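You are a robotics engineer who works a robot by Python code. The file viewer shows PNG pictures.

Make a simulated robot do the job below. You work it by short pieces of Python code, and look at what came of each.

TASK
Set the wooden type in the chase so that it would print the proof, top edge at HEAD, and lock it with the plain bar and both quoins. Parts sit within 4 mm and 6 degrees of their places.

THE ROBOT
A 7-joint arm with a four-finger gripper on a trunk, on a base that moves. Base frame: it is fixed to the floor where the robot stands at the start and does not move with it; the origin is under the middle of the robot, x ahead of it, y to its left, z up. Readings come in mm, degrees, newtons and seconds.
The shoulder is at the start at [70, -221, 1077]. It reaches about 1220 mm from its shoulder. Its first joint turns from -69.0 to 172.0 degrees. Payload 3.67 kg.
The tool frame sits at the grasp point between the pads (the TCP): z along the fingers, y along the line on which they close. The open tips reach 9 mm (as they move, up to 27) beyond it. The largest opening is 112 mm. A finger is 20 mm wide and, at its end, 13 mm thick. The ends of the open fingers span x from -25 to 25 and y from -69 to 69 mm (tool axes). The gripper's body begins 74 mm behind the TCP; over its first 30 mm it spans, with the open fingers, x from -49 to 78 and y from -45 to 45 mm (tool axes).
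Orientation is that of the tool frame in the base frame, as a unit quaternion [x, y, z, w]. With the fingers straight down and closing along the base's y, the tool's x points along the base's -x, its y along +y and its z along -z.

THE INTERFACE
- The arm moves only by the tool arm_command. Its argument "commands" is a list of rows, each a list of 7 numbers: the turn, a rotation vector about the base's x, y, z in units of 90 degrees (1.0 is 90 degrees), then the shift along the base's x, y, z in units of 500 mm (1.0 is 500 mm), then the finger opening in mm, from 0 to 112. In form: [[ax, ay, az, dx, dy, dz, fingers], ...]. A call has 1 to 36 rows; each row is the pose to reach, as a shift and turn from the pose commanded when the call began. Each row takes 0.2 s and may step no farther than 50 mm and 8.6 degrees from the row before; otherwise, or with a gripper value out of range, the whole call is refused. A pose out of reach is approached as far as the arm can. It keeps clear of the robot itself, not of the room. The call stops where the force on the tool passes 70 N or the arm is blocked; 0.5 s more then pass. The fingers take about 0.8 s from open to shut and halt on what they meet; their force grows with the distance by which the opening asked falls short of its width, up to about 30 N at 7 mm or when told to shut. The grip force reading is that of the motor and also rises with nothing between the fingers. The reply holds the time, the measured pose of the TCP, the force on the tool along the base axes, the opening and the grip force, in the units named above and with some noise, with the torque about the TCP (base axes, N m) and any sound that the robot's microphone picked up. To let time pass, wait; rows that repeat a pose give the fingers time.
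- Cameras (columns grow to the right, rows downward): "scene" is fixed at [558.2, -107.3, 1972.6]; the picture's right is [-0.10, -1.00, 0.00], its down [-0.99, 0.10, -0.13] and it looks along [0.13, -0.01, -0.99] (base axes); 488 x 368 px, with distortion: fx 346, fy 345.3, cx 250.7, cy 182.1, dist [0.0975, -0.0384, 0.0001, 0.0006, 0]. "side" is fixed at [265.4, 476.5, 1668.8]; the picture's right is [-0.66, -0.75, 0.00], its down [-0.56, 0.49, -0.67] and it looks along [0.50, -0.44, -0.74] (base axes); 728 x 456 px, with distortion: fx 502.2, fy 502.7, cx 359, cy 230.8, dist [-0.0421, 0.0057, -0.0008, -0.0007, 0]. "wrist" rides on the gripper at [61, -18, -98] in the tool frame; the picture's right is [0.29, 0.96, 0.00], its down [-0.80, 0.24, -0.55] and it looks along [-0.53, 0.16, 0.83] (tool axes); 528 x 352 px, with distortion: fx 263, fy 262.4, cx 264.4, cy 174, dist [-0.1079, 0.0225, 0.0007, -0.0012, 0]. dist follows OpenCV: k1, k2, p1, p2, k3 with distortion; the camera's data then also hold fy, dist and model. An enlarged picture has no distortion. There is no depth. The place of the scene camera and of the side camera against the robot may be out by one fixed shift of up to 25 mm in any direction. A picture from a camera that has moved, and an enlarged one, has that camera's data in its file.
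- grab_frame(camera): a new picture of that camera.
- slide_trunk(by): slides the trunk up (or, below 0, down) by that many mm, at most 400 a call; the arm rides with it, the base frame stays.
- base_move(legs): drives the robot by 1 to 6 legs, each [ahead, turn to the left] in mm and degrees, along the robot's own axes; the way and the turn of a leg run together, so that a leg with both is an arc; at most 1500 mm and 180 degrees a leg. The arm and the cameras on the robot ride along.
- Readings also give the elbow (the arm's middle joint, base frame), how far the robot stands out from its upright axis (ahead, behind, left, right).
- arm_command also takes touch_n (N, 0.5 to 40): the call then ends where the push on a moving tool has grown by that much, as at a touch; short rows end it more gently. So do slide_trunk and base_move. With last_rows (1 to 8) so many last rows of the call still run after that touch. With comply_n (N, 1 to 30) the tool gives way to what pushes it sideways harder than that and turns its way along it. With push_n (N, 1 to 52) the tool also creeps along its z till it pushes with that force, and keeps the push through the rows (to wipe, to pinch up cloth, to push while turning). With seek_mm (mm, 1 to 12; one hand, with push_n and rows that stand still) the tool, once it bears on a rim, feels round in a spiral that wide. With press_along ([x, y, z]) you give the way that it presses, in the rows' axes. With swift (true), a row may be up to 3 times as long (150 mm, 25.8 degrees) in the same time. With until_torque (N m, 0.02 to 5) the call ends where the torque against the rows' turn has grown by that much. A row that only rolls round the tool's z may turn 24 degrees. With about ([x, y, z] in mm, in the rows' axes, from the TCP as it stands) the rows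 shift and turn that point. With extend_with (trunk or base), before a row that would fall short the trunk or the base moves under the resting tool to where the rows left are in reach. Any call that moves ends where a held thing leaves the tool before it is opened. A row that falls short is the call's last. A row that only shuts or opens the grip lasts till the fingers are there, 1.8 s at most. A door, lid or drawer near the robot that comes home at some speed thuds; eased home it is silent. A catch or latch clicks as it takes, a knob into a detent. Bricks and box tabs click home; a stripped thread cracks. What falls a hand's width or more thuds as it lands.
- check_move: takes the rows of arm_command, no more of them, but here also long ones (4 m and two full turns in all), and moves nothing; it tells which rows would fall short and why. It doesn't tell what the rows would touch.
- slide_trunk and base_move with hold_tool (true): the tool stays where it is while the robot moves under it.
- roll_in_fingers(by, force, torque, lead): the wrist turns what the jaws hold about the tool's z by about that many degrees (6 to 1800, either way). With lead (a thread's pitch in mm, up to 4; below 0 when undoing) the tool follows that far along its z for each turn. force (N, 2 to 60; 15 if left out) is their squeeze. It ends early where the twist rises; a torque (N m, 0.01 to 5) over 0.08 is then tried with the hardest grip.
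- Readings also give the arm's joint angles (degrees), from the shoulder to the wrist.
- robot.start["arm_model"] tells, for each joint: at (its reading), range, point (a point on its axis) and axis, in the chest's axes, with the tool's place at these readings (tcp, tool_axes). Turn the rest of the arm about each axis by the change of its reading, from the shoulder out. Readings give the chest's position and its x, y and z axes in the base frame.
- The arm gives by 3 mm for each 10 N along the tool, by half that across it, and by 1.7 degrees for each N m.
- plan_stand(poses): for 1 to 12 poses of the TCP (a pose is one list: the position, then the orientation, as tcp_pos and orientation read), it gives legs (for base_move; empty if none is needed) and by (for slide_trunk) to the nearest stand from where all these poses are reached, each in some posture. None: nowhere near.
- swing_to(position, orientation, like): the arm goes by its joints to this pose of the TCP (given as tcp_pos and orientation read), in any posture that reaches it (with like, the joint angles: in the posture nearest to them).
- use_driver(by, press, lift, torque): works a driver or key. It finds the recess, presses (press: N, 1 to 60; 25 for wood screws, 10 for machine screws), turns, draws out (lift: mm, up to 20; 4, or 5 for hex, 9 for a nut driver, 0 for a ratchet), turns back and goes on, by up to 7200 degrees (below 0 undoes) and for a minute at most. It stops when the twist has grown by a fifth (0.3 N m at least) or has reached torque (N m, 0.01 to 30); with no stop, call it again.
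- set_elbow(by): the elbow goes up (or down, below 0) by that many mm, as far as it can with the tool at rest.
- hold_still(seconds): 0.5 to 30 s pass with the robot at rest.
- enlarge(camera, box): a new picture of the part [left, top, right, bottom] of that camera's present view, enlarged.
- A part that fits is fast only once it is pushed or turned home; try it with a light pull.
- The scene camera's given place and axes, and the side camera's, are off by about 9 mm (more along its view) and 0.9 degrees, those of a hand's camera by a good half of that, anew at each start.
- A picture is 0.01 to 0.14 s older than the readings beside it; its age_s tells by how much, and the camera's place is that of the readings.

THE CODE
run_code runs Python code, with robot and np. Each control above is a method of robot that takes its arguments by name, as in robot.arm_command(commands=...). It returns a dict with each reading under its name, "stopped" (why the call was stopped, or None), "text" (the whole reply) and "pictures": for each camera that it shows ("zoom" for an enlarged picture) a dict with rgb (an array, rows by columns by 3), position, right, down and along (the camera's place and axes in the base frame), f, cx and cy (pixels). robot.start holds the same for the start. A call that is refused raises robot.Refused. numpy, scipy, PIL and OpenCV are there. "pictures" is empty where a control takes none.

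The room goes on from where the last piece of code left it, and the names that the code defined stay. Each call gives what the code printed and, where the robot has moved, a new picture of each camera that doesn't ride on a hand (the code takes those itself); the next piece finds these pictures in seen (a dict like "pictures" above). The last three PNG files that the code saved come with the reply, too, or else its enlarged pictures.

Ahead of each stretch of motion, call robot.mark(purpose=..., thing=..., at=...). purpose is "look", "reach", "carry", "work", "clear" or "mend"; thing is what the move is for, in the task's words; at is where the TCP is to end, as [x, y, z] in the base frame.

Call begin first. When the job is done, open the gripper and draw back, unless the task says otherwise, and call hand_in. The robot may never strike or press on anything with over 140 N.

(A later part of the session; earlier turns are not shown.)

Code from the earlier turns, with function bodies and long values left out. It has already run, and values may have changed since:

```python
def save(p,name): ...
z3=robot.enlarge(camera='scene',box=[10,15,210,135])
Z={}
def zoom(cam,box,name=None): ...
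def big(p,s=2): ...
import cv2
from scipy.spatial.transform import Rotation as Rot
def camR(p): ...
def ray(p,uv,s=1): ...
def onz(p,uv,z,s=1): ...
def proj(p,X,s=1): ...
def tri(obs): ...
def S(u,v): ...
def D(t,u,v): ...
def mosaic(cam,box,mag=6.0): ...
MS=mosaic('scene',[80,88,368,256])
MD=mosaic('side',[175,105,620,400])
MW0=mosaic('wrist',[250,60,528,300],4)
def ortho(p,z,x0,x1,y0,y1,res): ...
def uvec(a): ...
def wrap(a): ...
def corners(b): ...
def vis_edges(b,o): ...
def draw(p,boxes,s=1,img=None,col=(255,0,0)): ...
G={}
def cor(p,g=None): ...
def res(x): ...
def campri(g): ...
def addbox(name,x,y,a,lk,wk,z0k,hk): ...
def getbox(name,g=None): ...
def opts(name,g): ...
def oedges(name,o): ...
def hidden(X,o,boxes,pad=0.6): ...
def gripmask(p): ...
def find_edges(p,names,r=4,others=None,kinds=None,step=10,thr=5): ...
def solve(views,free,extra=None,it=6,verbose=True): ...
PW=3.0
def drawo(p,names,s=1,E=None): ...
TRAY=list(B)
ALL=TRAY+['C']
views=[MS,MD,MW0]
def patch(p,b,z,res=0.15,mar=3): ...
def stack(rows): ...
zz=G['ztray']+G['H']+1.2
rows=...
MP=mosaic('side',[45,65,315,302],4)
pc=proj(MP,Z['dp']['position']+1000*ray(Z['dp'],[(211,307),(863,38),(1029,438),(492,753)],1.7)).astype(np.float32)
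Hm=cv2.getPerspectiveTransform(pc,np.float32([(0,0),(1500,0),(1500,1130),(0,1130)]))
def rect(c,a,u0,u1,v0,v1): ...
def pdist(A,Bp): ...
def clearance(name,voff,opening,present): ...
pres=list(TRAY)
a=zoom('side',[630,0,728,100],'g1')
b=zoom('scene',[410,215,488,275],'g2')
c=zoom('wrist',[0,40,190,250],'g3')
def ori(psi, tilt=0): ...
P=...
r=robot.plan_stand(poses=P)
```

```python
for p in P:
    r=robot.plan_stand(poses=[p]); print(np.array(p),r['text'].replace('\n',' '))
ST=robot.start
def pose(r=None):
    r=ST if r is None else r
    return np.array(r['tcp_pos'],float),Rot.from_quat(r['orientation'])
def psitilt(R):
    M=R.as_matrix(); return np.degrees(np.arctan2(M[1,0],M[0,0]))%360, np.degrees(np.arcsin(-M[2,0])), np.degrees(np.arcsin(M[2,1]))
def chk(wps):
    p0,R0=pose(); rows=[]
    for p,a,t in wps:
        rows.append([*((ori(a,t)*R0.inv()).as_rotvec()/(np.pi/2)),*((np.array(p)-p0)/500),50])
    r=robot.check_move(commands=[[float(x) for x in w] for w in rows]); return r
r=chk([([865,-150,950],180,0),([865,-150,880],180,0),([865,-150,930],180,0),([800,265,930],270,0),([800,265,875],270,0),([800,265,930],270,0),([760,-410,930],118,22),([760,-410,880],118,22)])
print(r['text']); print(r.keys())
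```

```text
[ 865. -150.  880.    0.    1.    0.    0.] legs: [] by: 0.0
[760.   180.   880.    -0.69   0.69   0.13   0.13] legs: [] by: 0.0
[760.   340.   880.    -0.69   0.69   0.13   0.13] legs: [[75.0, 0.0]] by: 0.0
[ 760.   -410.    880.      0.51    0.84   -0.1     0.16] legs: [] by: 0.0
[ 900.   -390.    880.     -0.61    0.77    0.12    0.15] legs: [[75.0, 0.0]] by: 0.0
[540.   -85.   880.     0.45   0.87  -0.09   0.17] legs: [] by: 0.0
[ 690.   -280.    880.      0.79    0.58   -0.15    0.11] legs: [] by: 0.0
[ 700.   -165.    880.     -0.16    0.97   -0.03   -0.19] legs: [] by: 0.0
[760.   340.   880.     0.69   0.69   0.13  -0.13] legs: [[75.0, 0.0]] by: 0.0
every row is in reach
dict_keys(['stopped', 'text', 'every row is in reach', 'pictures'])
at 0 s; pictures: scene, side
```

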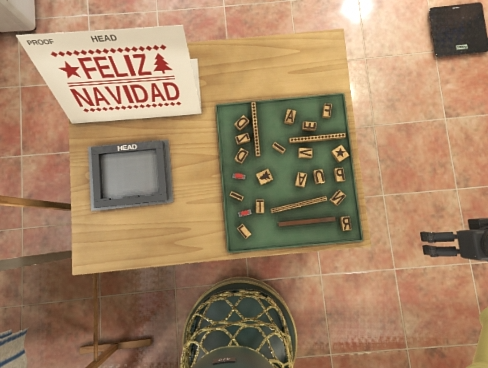

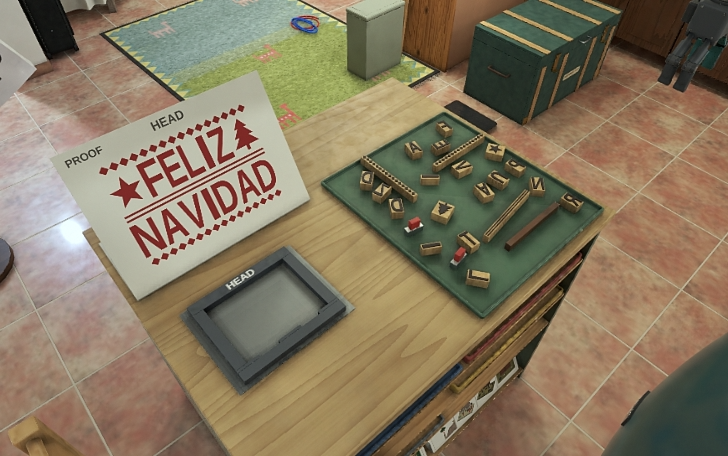

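```python
tests={'chase left':[([800,265,930],270,0),([790,340,930],270,22),([790,340,870],270,22)],
'chase left vertical':[([800,265,930],270,0),([790,360,930],270,0),([790,360,870],270,0)],
'chase left neg':[([800,265,930],180,0),([790,340,930],90,-22),([790,340,870],90,-22)],
'chase left 90':[([800,265,930],180,0),([790,340,930],90,22),([790,340,870],90,22)],
'F':[([800,-300,950],200,0),([905,-385,930],257,22),([905,-385,870],257,22)],
'A1':[([800,-300,950],200,0),([900,-260,930],252,22),([900,-260,870],252,22)],
'D1':[([800,-300,950],200,0),([900,-100,930],219,22),([900,-100,870],219,22)],
'A2':[([700,-300,950],150,0),([690,-280,930],73,22),([690,-280,870],73,22)],
'tree':[([700,-300,950],100,0),([700,-170,930],19,22),([700,-170,870],19,22)],
'tree+':[([700,-300,950],270,0),([700,-170,930],345,22),([700,-170,870],379,22)],
'L':[([700,-300,950],150,0),([540,-85,930],125,22),([540,-85,870],125,22)],
'bar':[([700,-300,950],200,0),([545,-280,930],270,0),([545,-280,870],270,0)],
}
for k,v in tests.items(): print(k,':',chk(v)['text'])
```

```text
chase left : every row is in reach
chase left vertical : every row is in reach
chase left neg : every row is in reach
chase left 90 : every row is in reach
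F : every row is in reach
A1 : every row is in reach
D1 : every row is in reach
A2 : would fall short: row 2 (row 2: the arm would meet the robot's body; short by 25.0 mm and 67.0 degrees; another posture of the arm reaches the last pose; with extend_with the robot looks for a place from which the rows are in reach)
tree : would fall short: row 2 (row 2: the arm would meet the robot's body; short by 113.0 mm and 72.0 degrees; another posture of the arm reaches the last pose; with extend_with the robot looks for a place from which the rows are in reach)
tree+ : would fall short: row 3 (row 3: the arm would meet the robot's body; short by 30.0 mm and 160.0 degrees; another posture of the arm reaches the last pose; with extend_with the robot looks for a place from which the rows are in reach)
L : would fall short: row 2 (row 2: the arm would meet the robot's body; short by 202.0 mm and 25.0 degrees; another posture of the arm reaches the last pose; with extend_with the robot looks for a place from which the rows are in reach)
bar : every row is in reach
at 0 s; pictures: scene, side
```

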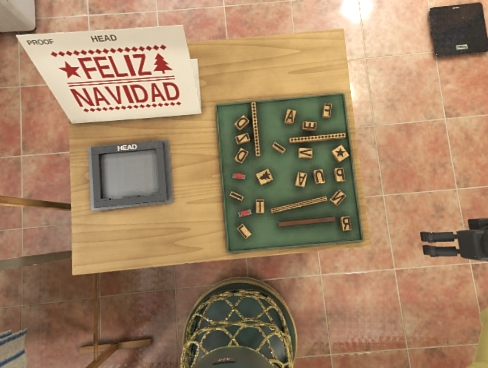

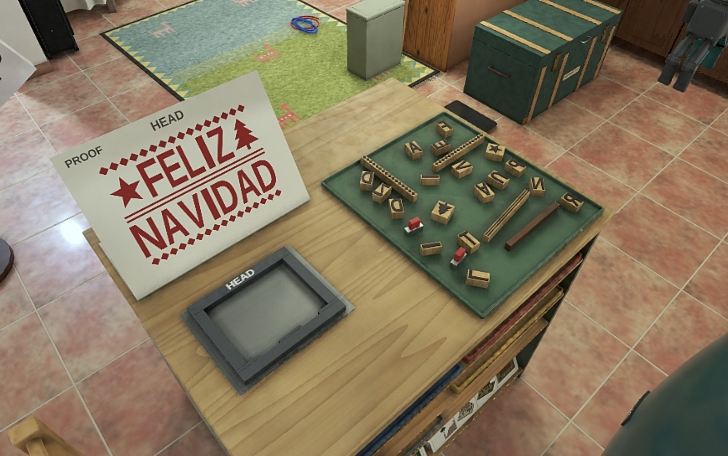

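```python
def short(t): 
    return 'ok' if t.startswith('every') else t[18:110]
for k in('star','F','E','L','I1','I2','Z','tree','N','A1','V','D1','A2','D2'):
    b=getbox(k); out=[]
    for base,sg in((270,1),(90,-1)):
        for t in(0,22):
            ps=(base+b['a'])%360
            w=[([865,-150,950],180,0),([800,265,930],180+(base-180),0),([(800+b['x'])/2,(265+b['y'])/2,930],(base+ps)/2,sg*t/2),([b['x'],b['y'],930],ps,sg*t),([b['x'],b['y'],872],ps,sg*t)]
            out.append((base,sg*t,round(ps),short(chk(w)['text'])[:75]))
    print(k,*out,sep='\n   ')
```

```text
star
   (270, 0, 119, 'ok')
   (270, 22, 119, 'ok')
   (90, 0, 299, 'ok')
   (90, -22, 299, 'ok')
F
   (270, 0, 257, 'ok')
   (270, 22, 257, 'ok')
   (90, 0, 77, 'ok')
   (90, -22, 77, 'ok')
E
   (270, 0, 169, 'ok')
   (270, 22, 169, 'ok')
   (90, 0, 349, 'ok')
   (90, -22, 349, 'ok')
L
   (270, 0, 125, 'ok')
   (270, 22, 125, "row 4 (row 4: the arm would meet the robot's body; short by 112.0 mm and 38")
   (90, 0, 305, 'ok')
   (90, -22, 305, 'ok')
I1
   (270, 0, 319, 'ok')
   (270, 22, 319, 'ok')
   (90, 0, 139, 'ok')
   (90, -22, 139, 'ok')
I2
   (270, 0, 330, 'ok')
   (270, 22, 330, 'ok')
   (90, 0, 150, 'ok')
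   (90, -22, 150, 'ok')
Z
   (270, 0, 193, 'ok')
   (270, 22, 193, 'ok')
   (90, 0, 13, 'ok')
   (90, -22, 13, 'ok')
tree
   (270, 0, 19, 'ok')
   (270, 22, 19, 'ok')
   (90, 0, 199, 'ok')
   (90, -22, 199, 'ok')
N
   (270, 0, 222, 'ok')
   (270, 22, 222, 'ok')
   (90, 0, 42, 'ok')
   (90, -22, 42, 'ok')
A1
   (270, 0, 252, 'ok')
   (270, 22, 252, 'ok')
   (90, 0, 72, 'ok')
   (90, -22, 72, 'ok')
V
   (270, 0, 172, 'ok')
   (270, 22, 172, 'ok')
   (90, 0, 352, 'ok')
   (90, -22, 352, 'ok')
D1
   (270, 0, 219, 'ok')
   (270, 22, 219, 'ok')
   (90, 0, 39, 'ok')
   (90, -22, 39, 'ok')
A2
   (270, 0, 72, 'ok')
   (270, 22, 72, 'ok')
   (90, 0, 252, 'ok')
   (90, -22, 252, 'ok')
D2
   (270, 0, 234, 'ok')
   (270, 22, 234, 'ok')
   (90, 0, 54, 'ok')
   (90, -22, 54, 'ok')
at 0 s; pictures: scene, side
```

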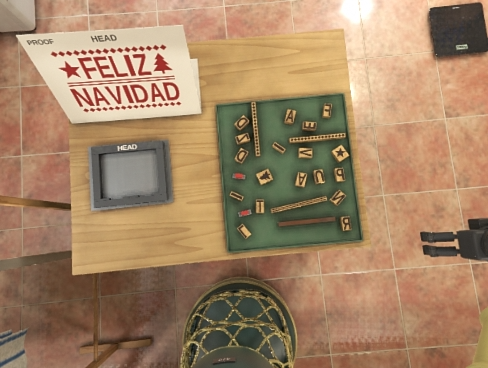

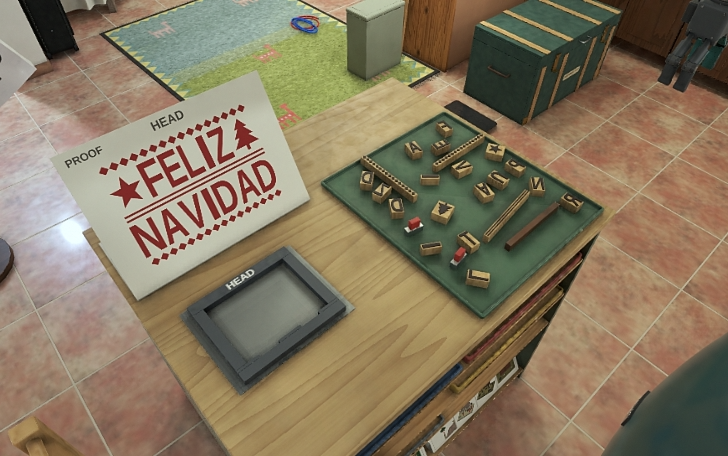

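```python
p0,R0=pose(); MW0['tcp']=(p0,R0); Z['g3']['cam']='wrist'
tips=[(MW0,(533,337),1,(25,56,9)),(MW0,(453,457),1,(5,56,9)),(MW0,(423,514),1,(-5,56,9)),(MW0,(358,609),1,(-25,56,9)),
(Z['g3'],(638,128),2.2,(25,-56,9)),(Z['g3'],(633,280),2.2,(5,-56,9)),(Z['g3'],(626,345),2.2,(-5,-56,9)),(Z['g3'],(623,463),2.2,(-25,-56,9))]
for p,uv,s,X in tips:
    q=cor(p); d=R0.inv().apply(ray(q,uv,s)[0]); o=R0.inv().apply(q['position']-p0)
    print(X,'proj',proj(q,p0+R0.apply(X),s)[0],uv,'on y plane',o+d*(X[1]-o[1])/d[1],'on z plane',o+d*(9-o[2])/d[2])
for nm,(a,b) in {'t1':((170,329),(740,656)),'t2':((153,217),(660,625)),'t3':((178,380),(777,672)),'t4':((193,492),(855,707))}.items():
    Z['g1']['cam']='side';Z['g2']['cam']='scene'; X,r=tri([(cor(Z['g2']),a,2),(cor(Z['g1']),b,1.7)]); print(nm,R0.inv().apply(X-p0),r[0])
```

```text
(25, 56, 9) proj [558.41 371.83] (533, 337) on y plane [25.77 56.   17.67] on z plane [28.33 50.24  9.  ]
(5, 56, 9) proj [476.36 496.15] (453, 457) on y plane [ 5.29 56.   18.63] on z plane [ 9.8  49.66  9.  ]
(-5, 56, 9) proj [440.16 551.01] (423, 514) on y plane [-4.49 56.   17.38] on z plane [ 0.19 50.42  9.  ]
(-25, 56, 9) proj [375.63 648.79] (358, 609) on y plane [-25.38  56.    18.6 ] on z plane [-18.35  49.68   9.  ]
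(25, -56, 9) proj [640.07 162.87] (638, 128) on y plane [ 29.26 -56.     7.66] on z plane [ 28.87 -56.44   9.  ]
(5, -56, 9) proj [631.51 317.28] (633, 280) on y plane [ 10.28 -56.     8.79] on z plane [ 10.18 -56.07   9.  ]
(-5, -56, 9) proj [627.81 384.05] (626, 345) on y plane [  1.65 -56.     7.48] on z plane [  0.81 -56.51   9.  ]
(-25, -56, 9) proj [621.33 501.03] (623, 463) on y plane [-18.   -56.     8.82] on z plane [-18.13 -56.06   9.  ]
t1 [-2.84 65.93 13.95] 0.30223222647698855
t2 [-23.37  65.36  15.01] 0.3773031066402841
t3 [ 6.55 65.84 14.04] 0.31562227913205626
t4 [26.67 66.42 13.99] 0.005788269235204811
at 0 s; pictures: none, as the robot has not moved
```

```python
P0,R00=pose()
fx={'t1':((170,329),(740,656),-5),'t2':((153,217),(660,625),-25),'t3':((178,380),(777,672),5),'t4':((193,492),(855,707),25)}
def extra(g):
    r=[]
    for p,uv,s,X in tips:
        X=np.array(X,float)-[0,0,0.4]
        q=cor(p,g); W=P0+R00.apply(X); r+=list((proj(q,W,s)[0]-uv)/s/p['f']*np.linalg.norm(W-q['position'])/0.6)
    for a,b,x in fx.values():
        X,_=tri([(cor(Z['g2'],g),a,2),(cor(Z['g1'],g),b,1.7)]); r+=list((R00.inv().apply(X-P0)-[x,63,7])/[2.5,6,5])
    r.append((g['Ch']-g['Cf'])/0.01)
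    return np.array(r)
sd=solve(views,list(G),extra,it=4)
def rep(keys=None):
    for c in('scene','side','wrist'): print(c,np.array([G[c,i] for i in range(6)]),'+-',np.array([sd.get((c,i),0) for i in range(6)]))
    print({(k if isinstance(k,str) else k[0]+'_'+k[1]):(round(float(G[k]),2),round(float(sd.get(k,0)),2)) for k in (keys or ['LL','H','ztray','zbed','Hc',('w','B'),'Cw','Ch','Cn',('C','x'),('C','y'),('C','a'),('B1','x'),('B1','y'),('B1','a')])})
rep(); print(extra(G))
```

```text
scene None 845 mad px 0.13; side None 1393 mad px 0.16; wrist w0 495 mad px 0.13; 
scene [  0.16   0.01   0.39  -4.42   2.2  -12.32] +- [0.21 0.11 0.15 3.94 4.28 5.5 ]
side [  0.5    0.03   0.22  -7.1   -2.77 -18.13] +- [0.07 0.13 0.12 3.32 8.03 3.66]
wrist [ 0.17 -0.12 -0.16  1.05  6.33 -4.21] +- [0.1  0.11 0.13 0.34 0.3  0.41]
{'LL': (42.11, 0.35), 'H': (20.18, 0.23), 'ztray': (846.75, 3.27), 'zbed': (844.41, 3.4), 'Hc': (16.21, 0.37), 'w_B': (178.72, 1.52), 'Cw': (180.93, 1.44), 'Ch': (72.32, 0.59), 'Cn': (78.32, 0.65), 'C_x': (754.72, 3.3), 'C_y': (264.73, 6.53), 'C_a': (0.6, 0.17), 'B1_x': (862.37, 3.59), 'B1_y': (-150.02, 3.46), 'B1_a': (89.62, 0.31)}
[ 0.13 -0.84  0.56  0.17 -0.65 -0.36  0.16  0.5   0.51 -0.12 -0.38  0.19  0.45  0.59 -0.53  0.35  0.1   0.68 -0.02 -0.06  0.6   0.19 -0.17  0.67  0.   -0.16
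  0.75 -0.01 -0.  ]
at 0 s; pictures: none, as the robot has not moved
```

```python
LOG=[]
def upd(r,show=True):
    global ST
    ST=r; LOG.append({k:v for k,v in r.items() if k!='pictures'})
    if show:
        p,R=pose(); print('t %.1f'%r['time'],'tcp',p,'psi,tilt,roll',np.array(psitilt(R)),'F',r['contact_force'],'gap',r['finger_gap'],r['finger_force'],'J',r['joint angles'],'STOP: '+str(r['stopped']) if r['stopped'] else '', *[ (k,r[k]) for k in r if 'sound' in k or 'mean' in k or 'heard' in k])
    return r
PSI=[180.]; GAP=[112.]
def cur():
    p,R=pose(); ps,t,ro=psitilt(R); ps=PSI[0]+wrap(ps-PSI[0]); return np.r_[p,ps,t]
def plan(wps,vmax=46.,wmax=8.0,blend=25.,acc=0.4,vend=None):
    # wps: (x,y,z,psi,tilt,gap); corners are rounded, speed eases in and out
    W=[np.r_[cur(),GAP[0]]]+[np.array(w,float) for w in wps]
    def dist(a,b): return max(np.linalg.norm(a[:3]-b[:3])/vmax,np.hypot(a[3]-b[3],a[4]-b[4])/wmax,1e-6)
    pts=[W[0]]
    for i in range(1,len(W)-1):
        a,b,c=W[i-1],W[i],W[i+1]; bl=blend[i-1] if hasattr(blend,'__len__') else blend
        f1=min(0.5,bl/max(np.linalg.norm(a[:3]-b[:3]),1e-6)); f2=min(0.5,bl/max(np.linalg.norm(c[:3]-b[:3]),1e-6))
        s,e=b+(a-b)*f1,b+(c-b)*f2
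        pts+=[(1-t)**2*s+2*t*(1-t)*b+t*t*e for t in np.linspace(0,1,12)]
    pts=np.array(pts+[W[-1]]); S_=np.r_[0,np.cumsum([dist(a,b) for a,b in zip(pts[:-1],pts[1:])])]; L=S_[-1]
    n=1
    while True:
        v=np.minimum(1,np.minimum(acc*(np.arange(n)+0.7),acc*(np.arange(n)[::-1]+0.5)))
        if v.sum()>=L: break
        n+=1
    s=np.cumsum(v)*L/v.sum()
    return np.array([np.interp(s,S_,pts[:,k]) for k in range(6)]).T
def torows(path):
    p0,R0=pose(); c=cur(); rows=[]; prev=np.zeros(3); n=len(path)
    Rerr=R0*ori(c[3],c[4]).inv()
    for i,w in enumerate(path):
        fr=1-min(1,(i+1)/min(n,4))
        Rt=Rot.from_rotvec(Rerr.as_rotvec()*fr)*ori(w[3],w[4]); rv=(Rt*R0.inv()).as_rotvec(); a=np.linalg.norm(rv)
        if a>1e-6:
            alt=rv*(a-2*np.pi)/a
            if np.linalg.norm(alt-prev)<np.linalg.norm(rv-prev): rv=alt
        prev=rv; rows.append([float(x) for x in(*(rv/(np.pi/2)),*((w[:3]-p0)/500),w[5])])
    return rows
def go(wps,show=True,check=True,touch_n=None,hold=0,**kw):
    path=plan(wps,**kw); rows=torows(path); rows+=[rows[-1]]*hold
    assert len(rows)<=36,len(rows)
    if check:
        t=robot.check_move(commands=rows)['text']
        if not t.startswith('every'): raise RuntimeError(t)
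    r=robot.arm_command(commands=rows,**({'touch_n':touch_n} if touch_n else {}))
    if r['stopped']: PSI[0]=path[np.argmin(np.linalg.norm(path[:,:3]-r['tcp_pos'],axis=1)),3]
    else: PSI[0]=path[-1,3]
    GAP[0]=path[-1,5]
    return upd(r,show)
def grip(g,n=1,show=True):
    GAP[0]=g; return upd(robot.arm_command(commands=[[0,0,0,0,0,0,float(g)]]*n),show)
def mark(p,t,at): robot.mark(purpose=p,thing=t,at=[float(x) for x in at[:3]])
NV=[0]
def wview(box=(0,0,528,260),mag=3):
    p=mosaic('wrist',list(box),mag); NV[0]+=1; p['id']='w%d'%NV[0]; p['tcp']=pose(); p['gap']=ST['finger_gap']; return p
b=getbox('B1'); tgt=[b['x'],b['y'],b['z1']+27+40]
mark('reach','top diamond border',tgt)
r=go([(*tgt[:2],tgt[2]+40,179.6,0,26),(*tgt,179.6,0,20)],blend=60)
print(r['text'])
W1=wview(); save(drawo(W1,ALL),'a.png')
```

```text
t 4.0 tcp [ 862.4 -150.6  934.7] psi,tilt,roll [179.66  -0.11  -0.  ] F [0.3, -0.1, -0.4] gap 19.3 0.0 J [134.9, -12.5, -7.2, 82.7, 17.4, -53.9, -6.5] 
time: 4.0
tcp_pos: [862.4, -150.6, 934.7]
orientation: [0.003, 1.0, 0.0, -0.001]
contact_force: [0.3, -0.1, -0.4]
ft_torque: [-0.03, 0.0, -0.02]
finger_gap: 19.3
finger_force: 0.0
joint angles: [134.9, -12.5, -7.2, 82.7, 17.4, -53.9, -6.5]
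elbow: [455.9, -112.8, 1411.3]
joints allow a turn about the tool's z of: [20.0, -210.0]
trunk travel left (down, up): [-525.0, 315.0]
robot x, y, heading: [0.6, -0.9, -0.0]
stands out: [921.0, 280.0, 300.0, 302.0]
chest position: [-0.6, -1.5, 1076.7]
chest axes: [[1.0, 0.0001, -0.0001], [-0.0001, 1.0, 0.0003], [0.0001, -0.0003, 1.0]]
at 4 s; pictures: scene, side, a.png
```

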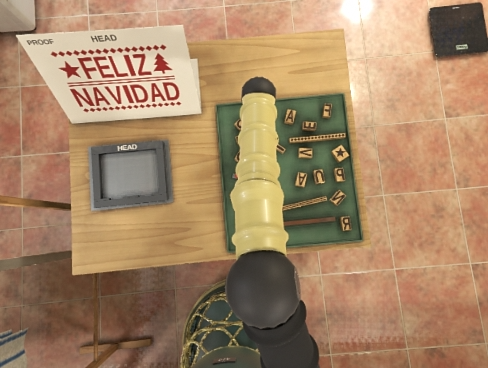

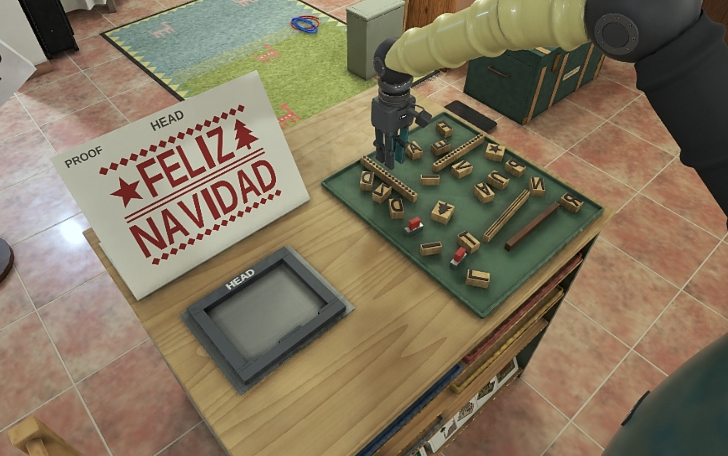

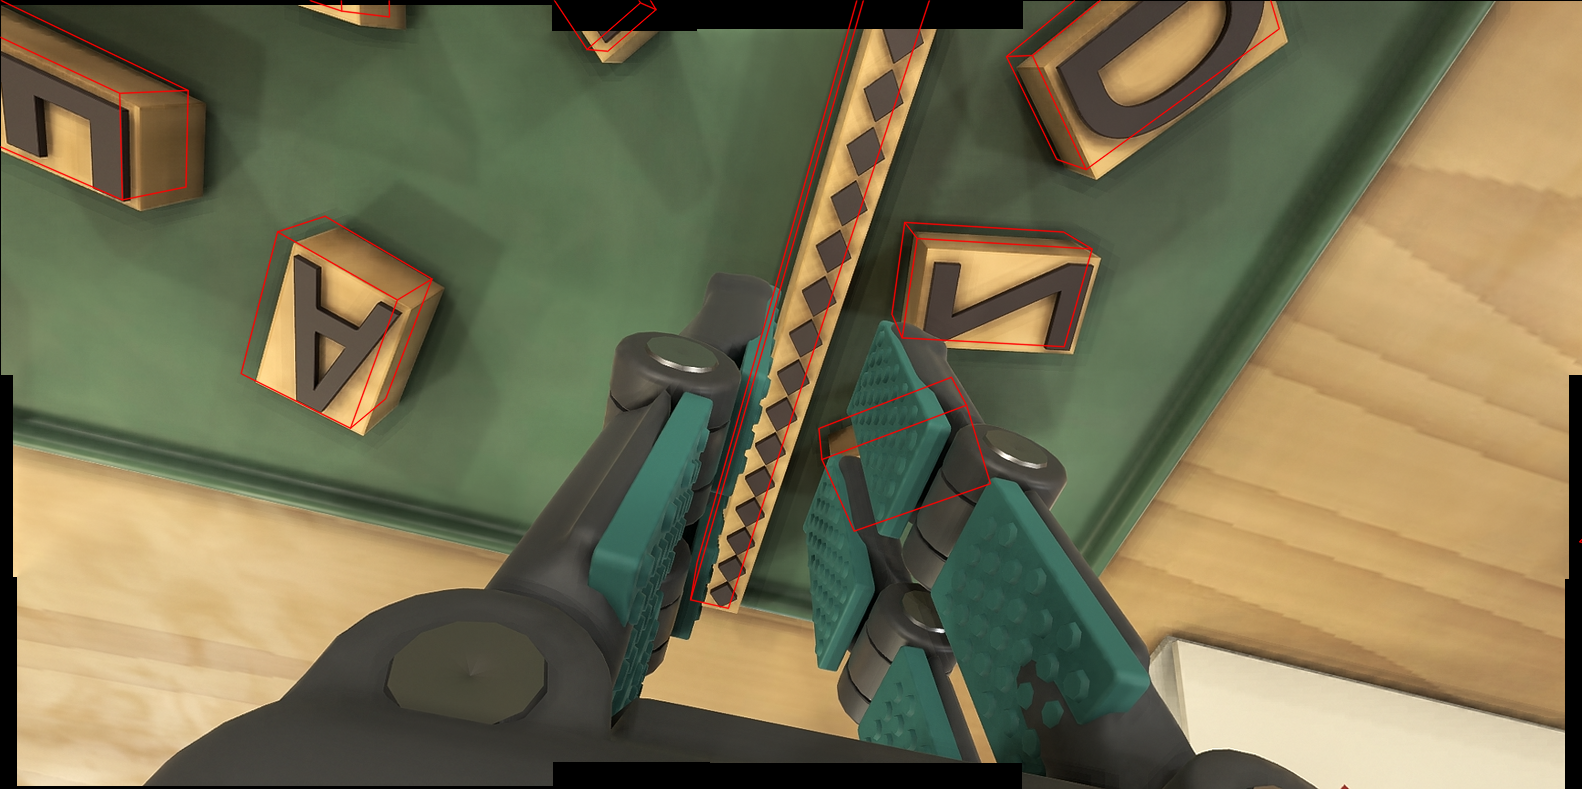

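```python
def tipz(g): return np.interp(g,[0,20,45,70,112],[26.5,27,26,22,9])
def mkmask(p):
    q=cor(p); t,R=p['tcp']; g=p['gap']; tz=tipz(g); m=np.zeros(p['rgb'].shape[:2],np.uint8)
    def fill(X):
        uv=proj(q,t+R.apply(np.array(X,float))); cv2.fillConvexPoly(m,cv2.convexHull(np.clip(uv,-2e4,2e4).astype(np.int32)),1)
    for s in(1,-1):
        for xs in((3.5,26.5),(-26.5,-3.5)):
            fill([(x,s*y,z) for x in xs for y,z in((g/2-1.2,tz+1.5),(g/2+11,tz+1.5),(g/2+15,tz-15),(g/2+15,tz-42),(g/2-1.2,tz-42))])
            fill([(x+np.sign(x-np.mean(xs))*1.5,s*y,z) for x in xs for y,z in((g/2+24,tz-40),(g/2+1,tz-40),(g/2+24,tz-58),(g/2-1,tz-58),(42,-72),(14,-72))])
    fill([(x,y,z) for x in(-30,33) for y in(-46,46) for z in(-73,-76)])
    m|=(p['rgb'].max(2)<3).astype(np.uint8); p['mask']=cv2.dilate(m,np.ones((7,7),np.uint8))>0
def addview(p):
    for i in range(6): G['view',p['id'],i]=0.
    mkmask(p); p['sig']=1.5
addview(W1); views.append(W1)
camk=[(c,i) for c in('scene','side','wrist') for i in range(6)]
vk=lambda p:[('view',p['id'],i) for i in range(6)]
# first slide this view onto the model, then fit everything
W1['E']=find_edges(W1,['A1','Z','D2','B1','E'],20,others=TRAY,step=20)
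def fitview(p,it=4):
    keep={k:G[k] for k in vk(p)}
    global PW
    PW0=PW; PW=0.02; solve([p],vk(p),it=it); PW=PW0
fitview(W1)
for r_ in(8,3):
    W1['E']=find_edges(W1,TRAY,r_,step=20); fitview(W1)
print([round(G[k],2) for k in vk(W1)])
im=drawo(W1,ALL,E=W1['E']); im[W1['mask']]=im[W1['mask']]//2+60; save(im,'a.png')
sd=solve(views,list(G),extra,it=5); rep(); print([round(G[k],2) for k in vk(W1)])
```

```text
wrist w1 148 mad px 2.73; 
wrist w1 154 mad px 0.22; 
wrist w1 169 mad px 0.25; 
[np.float64(0.05), np.float64(-0.16), np.float64(0.07), np.float64(-0.87), np.float64(-3.11), np.float64(0.2)]
scene None 845 mad px 0.15; side None 1393 mad px 0.17; wrist w0 495 mad px 0.19; wrist w1 169 mad px 0.27; 
scene [ 0.14  0.07  0.51 -5.08  4.57 -7.21] +- [0.19 0.11 0.07 3.75 2.15 1.26]
side [  0.52   0.12   0.3  -10.18   2.82 -14.41] +- [0.06 0.09 0.05 1.61 1.57 1.46]
wrist [ 0.24 -0.23 -0.08  0.78  6.16 -4.19] +- [0.07 0.05 0.06 0.23 0.25 0.41]
{'LL': (42.36, 0.13), 'H': (20.3, 0.17), 'ztray': (845.09, 0.61), 'zbed': (843.0, 0.84), 'Hc': (16.32, 0.35), 'w_B': (179.78, 0.6), 'Cw': (182.04, 0.33), 'Ch': (72.77, 0.15), 'Cn': (78.81, 0.21), 'C_x': (755.05, 0.71), 'C_y': (270.47, 0.68), 'C_a': (0.71, 0.1), 'B1_x': (864.25, 0.61), 'B1_y': (-146.62, 0.41), 'B1_a': (89.74, 0.23)}
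[np.float64(0.0), np.float64(-0.0), np.float64(0.01), np.float64(-0.0), np.float64(-0.05), np.float64(-0.07)]
at 4 s; pictures: a.png
```

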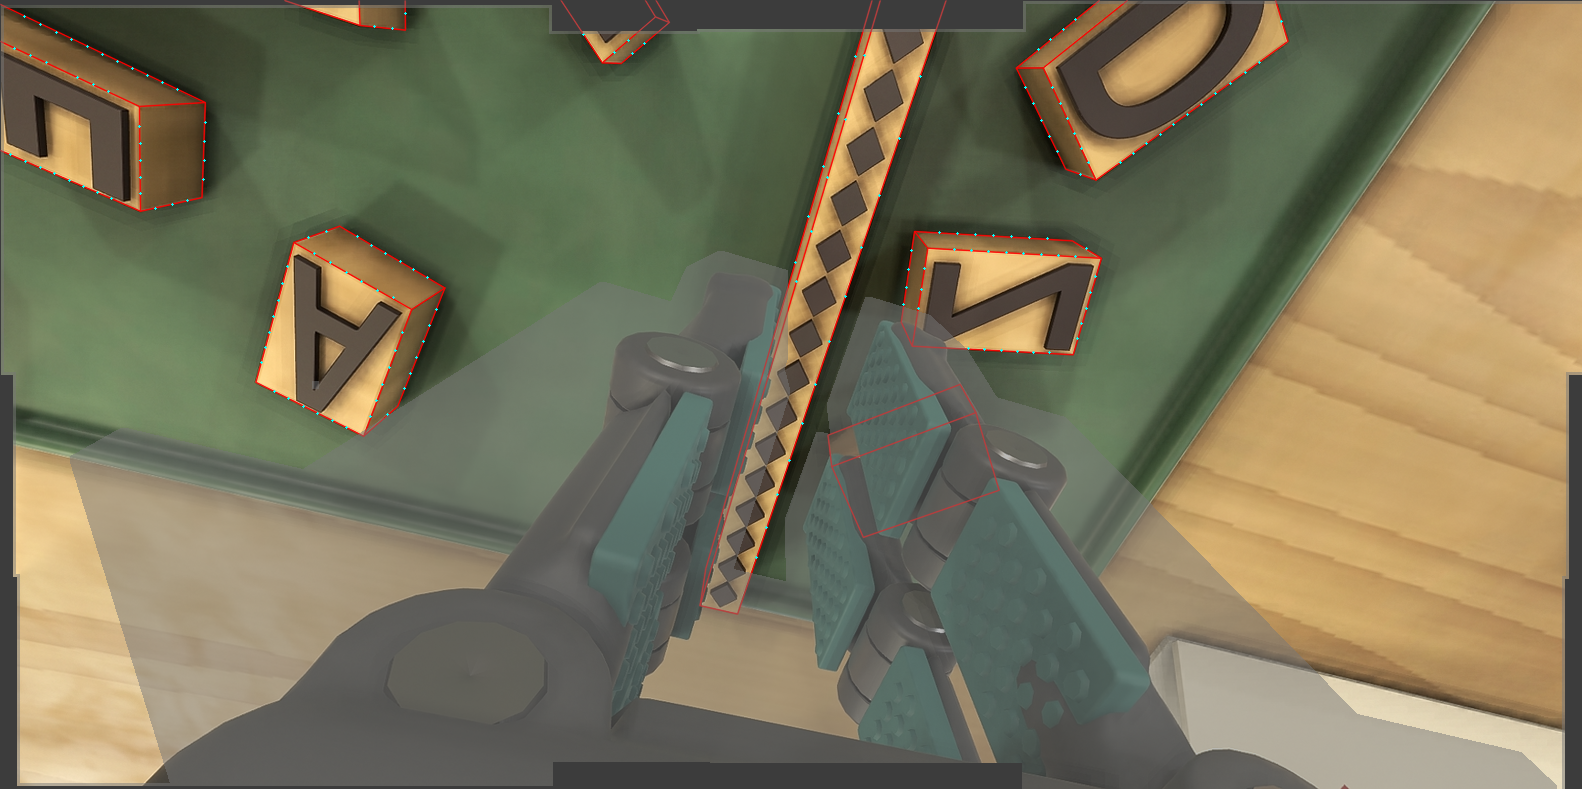

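```python
t,R=W1['tcp']; q=cor(W1); o=R.inv().apply(q['position']-t); print('cam in tool',o)
for uv,x in(((888,320),25),((847,412),5),((832,458),-5),((804,528),-25),((779,289),25),((948,428),25),((893,537),5)):
    d=R.inv().apply(ray(q,uv)[0]); print(uv,'on x',o+d*(x-o[0])/d[0],'on z=27',o+d*(27-o[2])/d[2])
a=zoom('side',[350,120,440,196],'g4'); a['cam']='side'; im=np.ascontiguousarray(big(a,1.7))
for x in(-25,-5,5,25):
    for y in(9.65,-9.65,22.65):
        u=proj(cor(a),t+R.apply([x,y,27]),1.7)[0]; cv2.circle(im,(int(u[0]),int(u[1])),2,(255,0,0),-1)
save(im,'a.png')
w=zoom('wrist',[240,75,345,190],'g5'); save(big(w,2.2),'b.png')
```

```text
cam in tool [  58.03  -18.16 -105.32]
(888, 320) on x [25.   12.37 24.64] on z=27 [24.4  12.93 27.  ]
(847, 412) on x [ 5.   11.27 24.57] on z=27 [ 4.01 11.82 27.  ]
(832, 458) on x [-5.   11.34 22.68] on z=27 [-7.13 12.34 27.  ]
(804, 528) on x [-25.    11.59  24.91] on z=27 [-26.34  12.07  27.  ]
(779, 289) on x [25.   -9.11 22.89] on z=27 [23.94 -8.82 27.  ]
(948, 428) on x [ 25.    15.08 -20.18] on z=27 [ 6.7  33.49 27.  ]
(893, 537) on x [  5.    15.27 -18.49] on z=27 [-22.79  32.78  27.  ]
at 4 s; pictures: a.png, b.png
```

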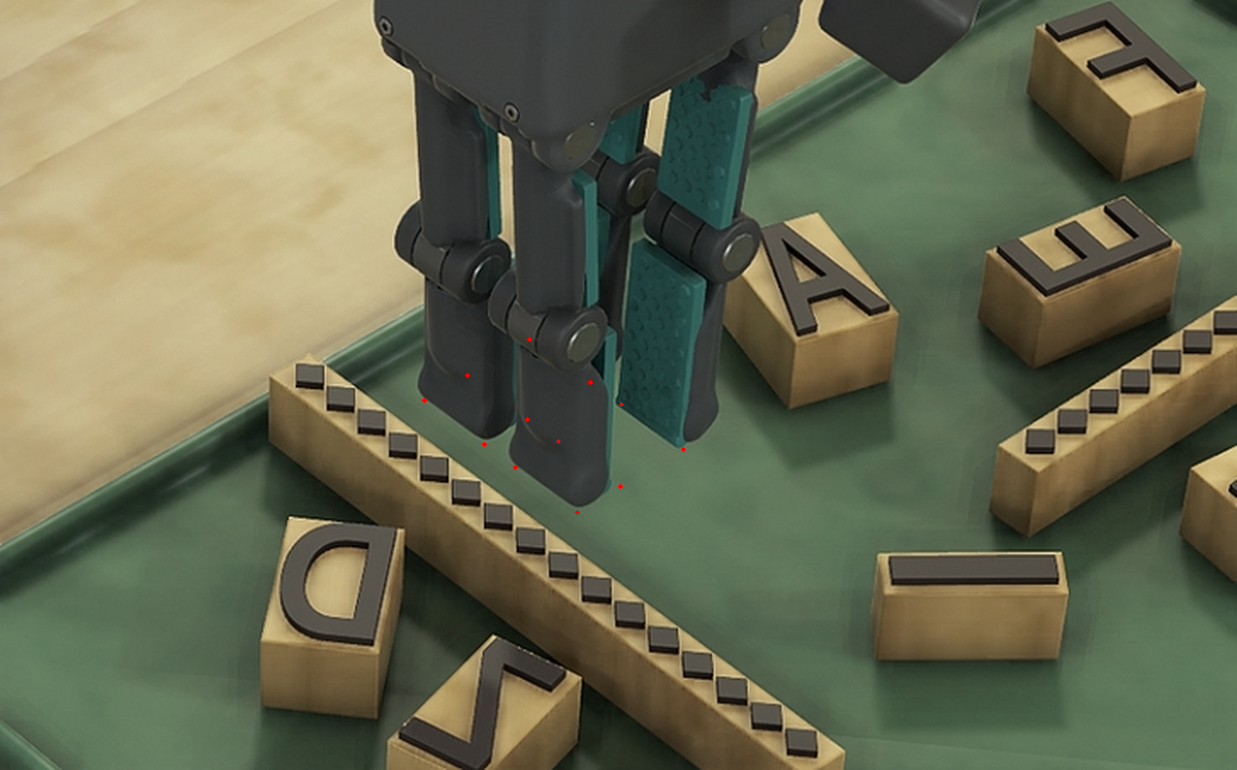

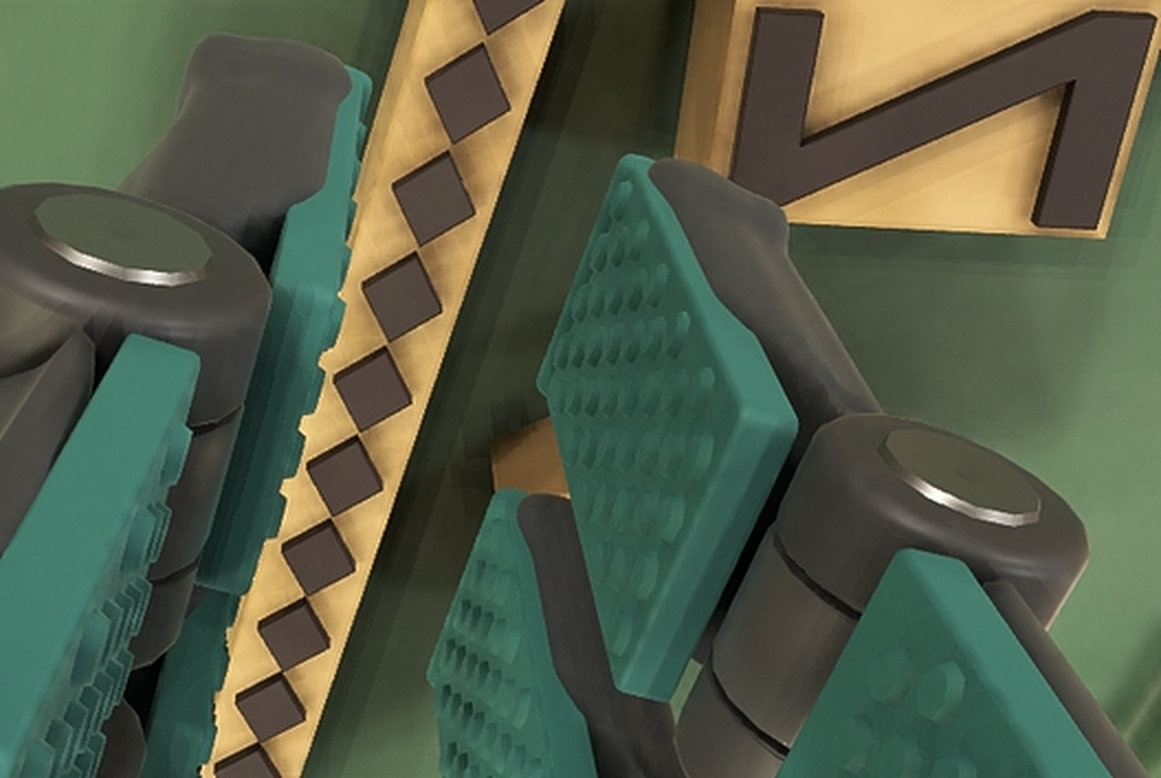

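```python
cl=[(v,clearance('B1',v,16.3,TRAY)[0]) for v in range(-8,12,2)]; print(cl)
b=getbox('B1'); v=max(cl,key=lambda c:c[1][0])[0]
c=np.array([b['x'],b['y']])+v*uvec(b['a']+90)+np.array([0,-2.6])
tgt=[*c,b['z1']-10+26.5]; mark('reach','top diamond border',tgt)
go([(c[0],c[1],tgt[2]+30,b['a']+90,0,20),(*tgt,b['a']+90,0,20)],touch_n=6,blend=10)
w=zoom('wrist',[215,50,365,200],'g5'); save(big(w,2.2),'a.png')
a=zoom('side',[345,130,435,206],'g4'); save(big(a,1.7),'b.png')
```

```text
[(-8, (-2.7, 'D1')), (-6, (-2.7, 'D1')), (-4, (-2.1, 'D1')), (-2, (-0.6, 'D1')), (0, (0.9, 'D1')), (2, (2.2, 'Z')), (4, (1.7, 'Z')), (6, (1.2, 'Z')), (8, (0.7, 'Z')), (10, (0.4, 'Z'))]
t 6.5 tcp [ 860.4 -149.5  894.3] psi,tilt,roll [179.66  -0.11  -0.  ] F [0.6, 0.0, 1.7] gap 19.3 0.0 J [132.5, -12.3, -6.8, 83.5, 17.4, -50.6, -6.5] STOP: stopped in row 4: the force on the tool changed by as much as was asked; the commanded pose now lies on the row's line, as far along as the tool got
at 6 s; pictures: scene, side, a.png, b.png
```

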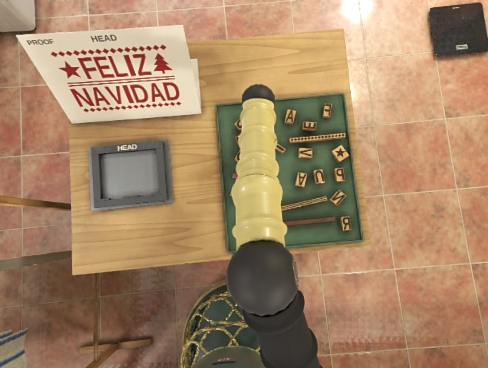

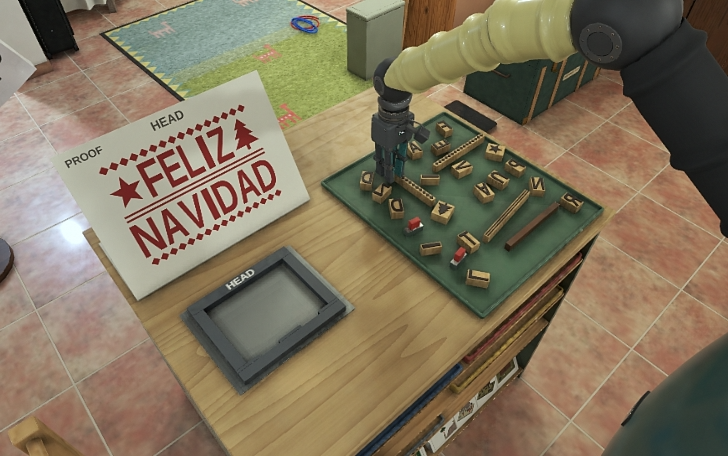

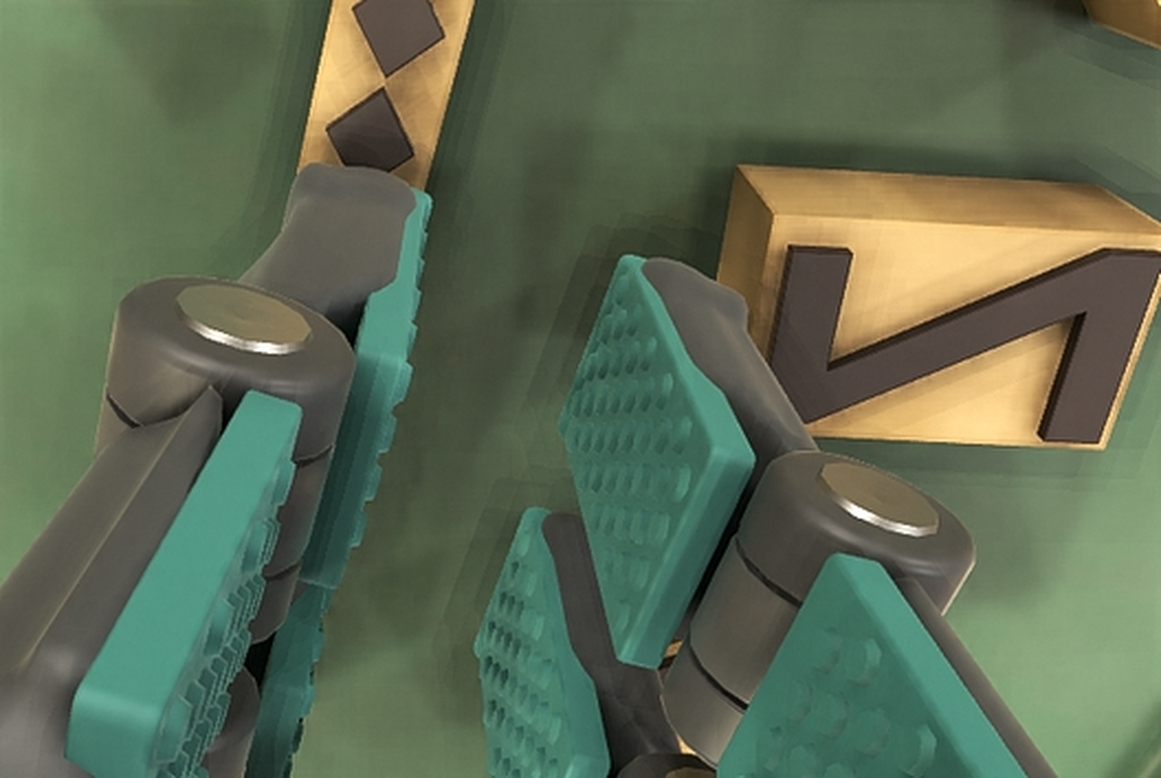

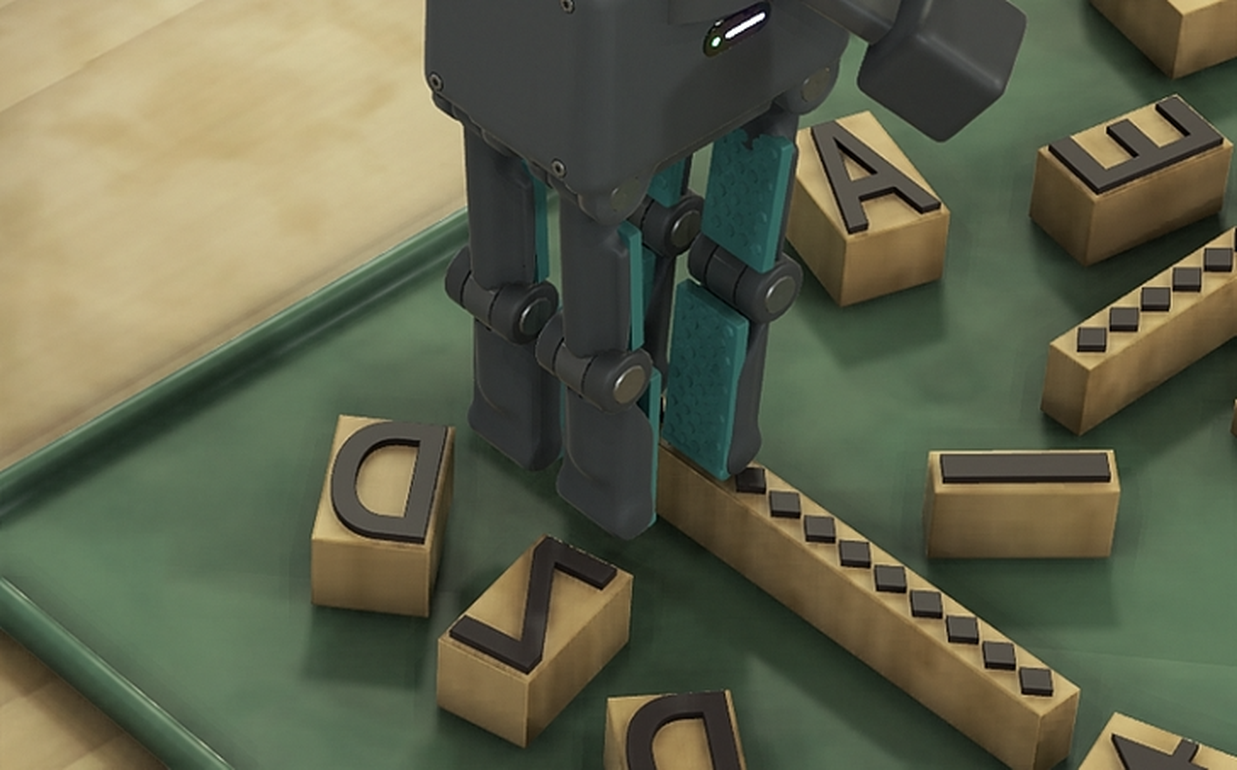

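```python
MD2=mosaic('side',[335,115,600,300],5); MD2['id']='d2'
save(drawo(MD2,TRAY),'a.png')
W2=wview(); addview(W2); save(drawo(W2,ALL),'b.png')
print(LOG[-1]['text'])
```

```text
time: 6.5
tcp_pos: [860.4, -149.5, 894.3]
orientation: [0.003, 1.0, 0.0, -0.001]
contact_force: [0.6, 0.0, 1.7]
ft_torque: [0.0, 0.03, -0.01]
finger_gap: 19.3
finger_force: 0.0
joint angles: [132.5, -12.3, -6.8, 83.5, 17.4, -50.6, -6.5]
elbow: [470.9, -116.9, 1394.0]
joints allow a turn about the tool's z of: [30.0, -210.0]
trunk travel left (down, up): [-525.0, 315.0]
robot x, y, heading: [0.6, -0.9, -0.0]
stands out: [920.0, 280.0, 300.0, 301.0]
chest position: [-0.7, -1.4, 1076.6]
chest axes: [[1.0, 0.0, -0.0001], [0.0, 1.0, 0.0001], [0.0001, -0.0001, 1.0]]
stopped in row 4: the force on the tool changed by as much as was asked; the commanded pose now lies on the row's line, as far along as the tool got
at 6 s; pictures: a.png, b.png
```

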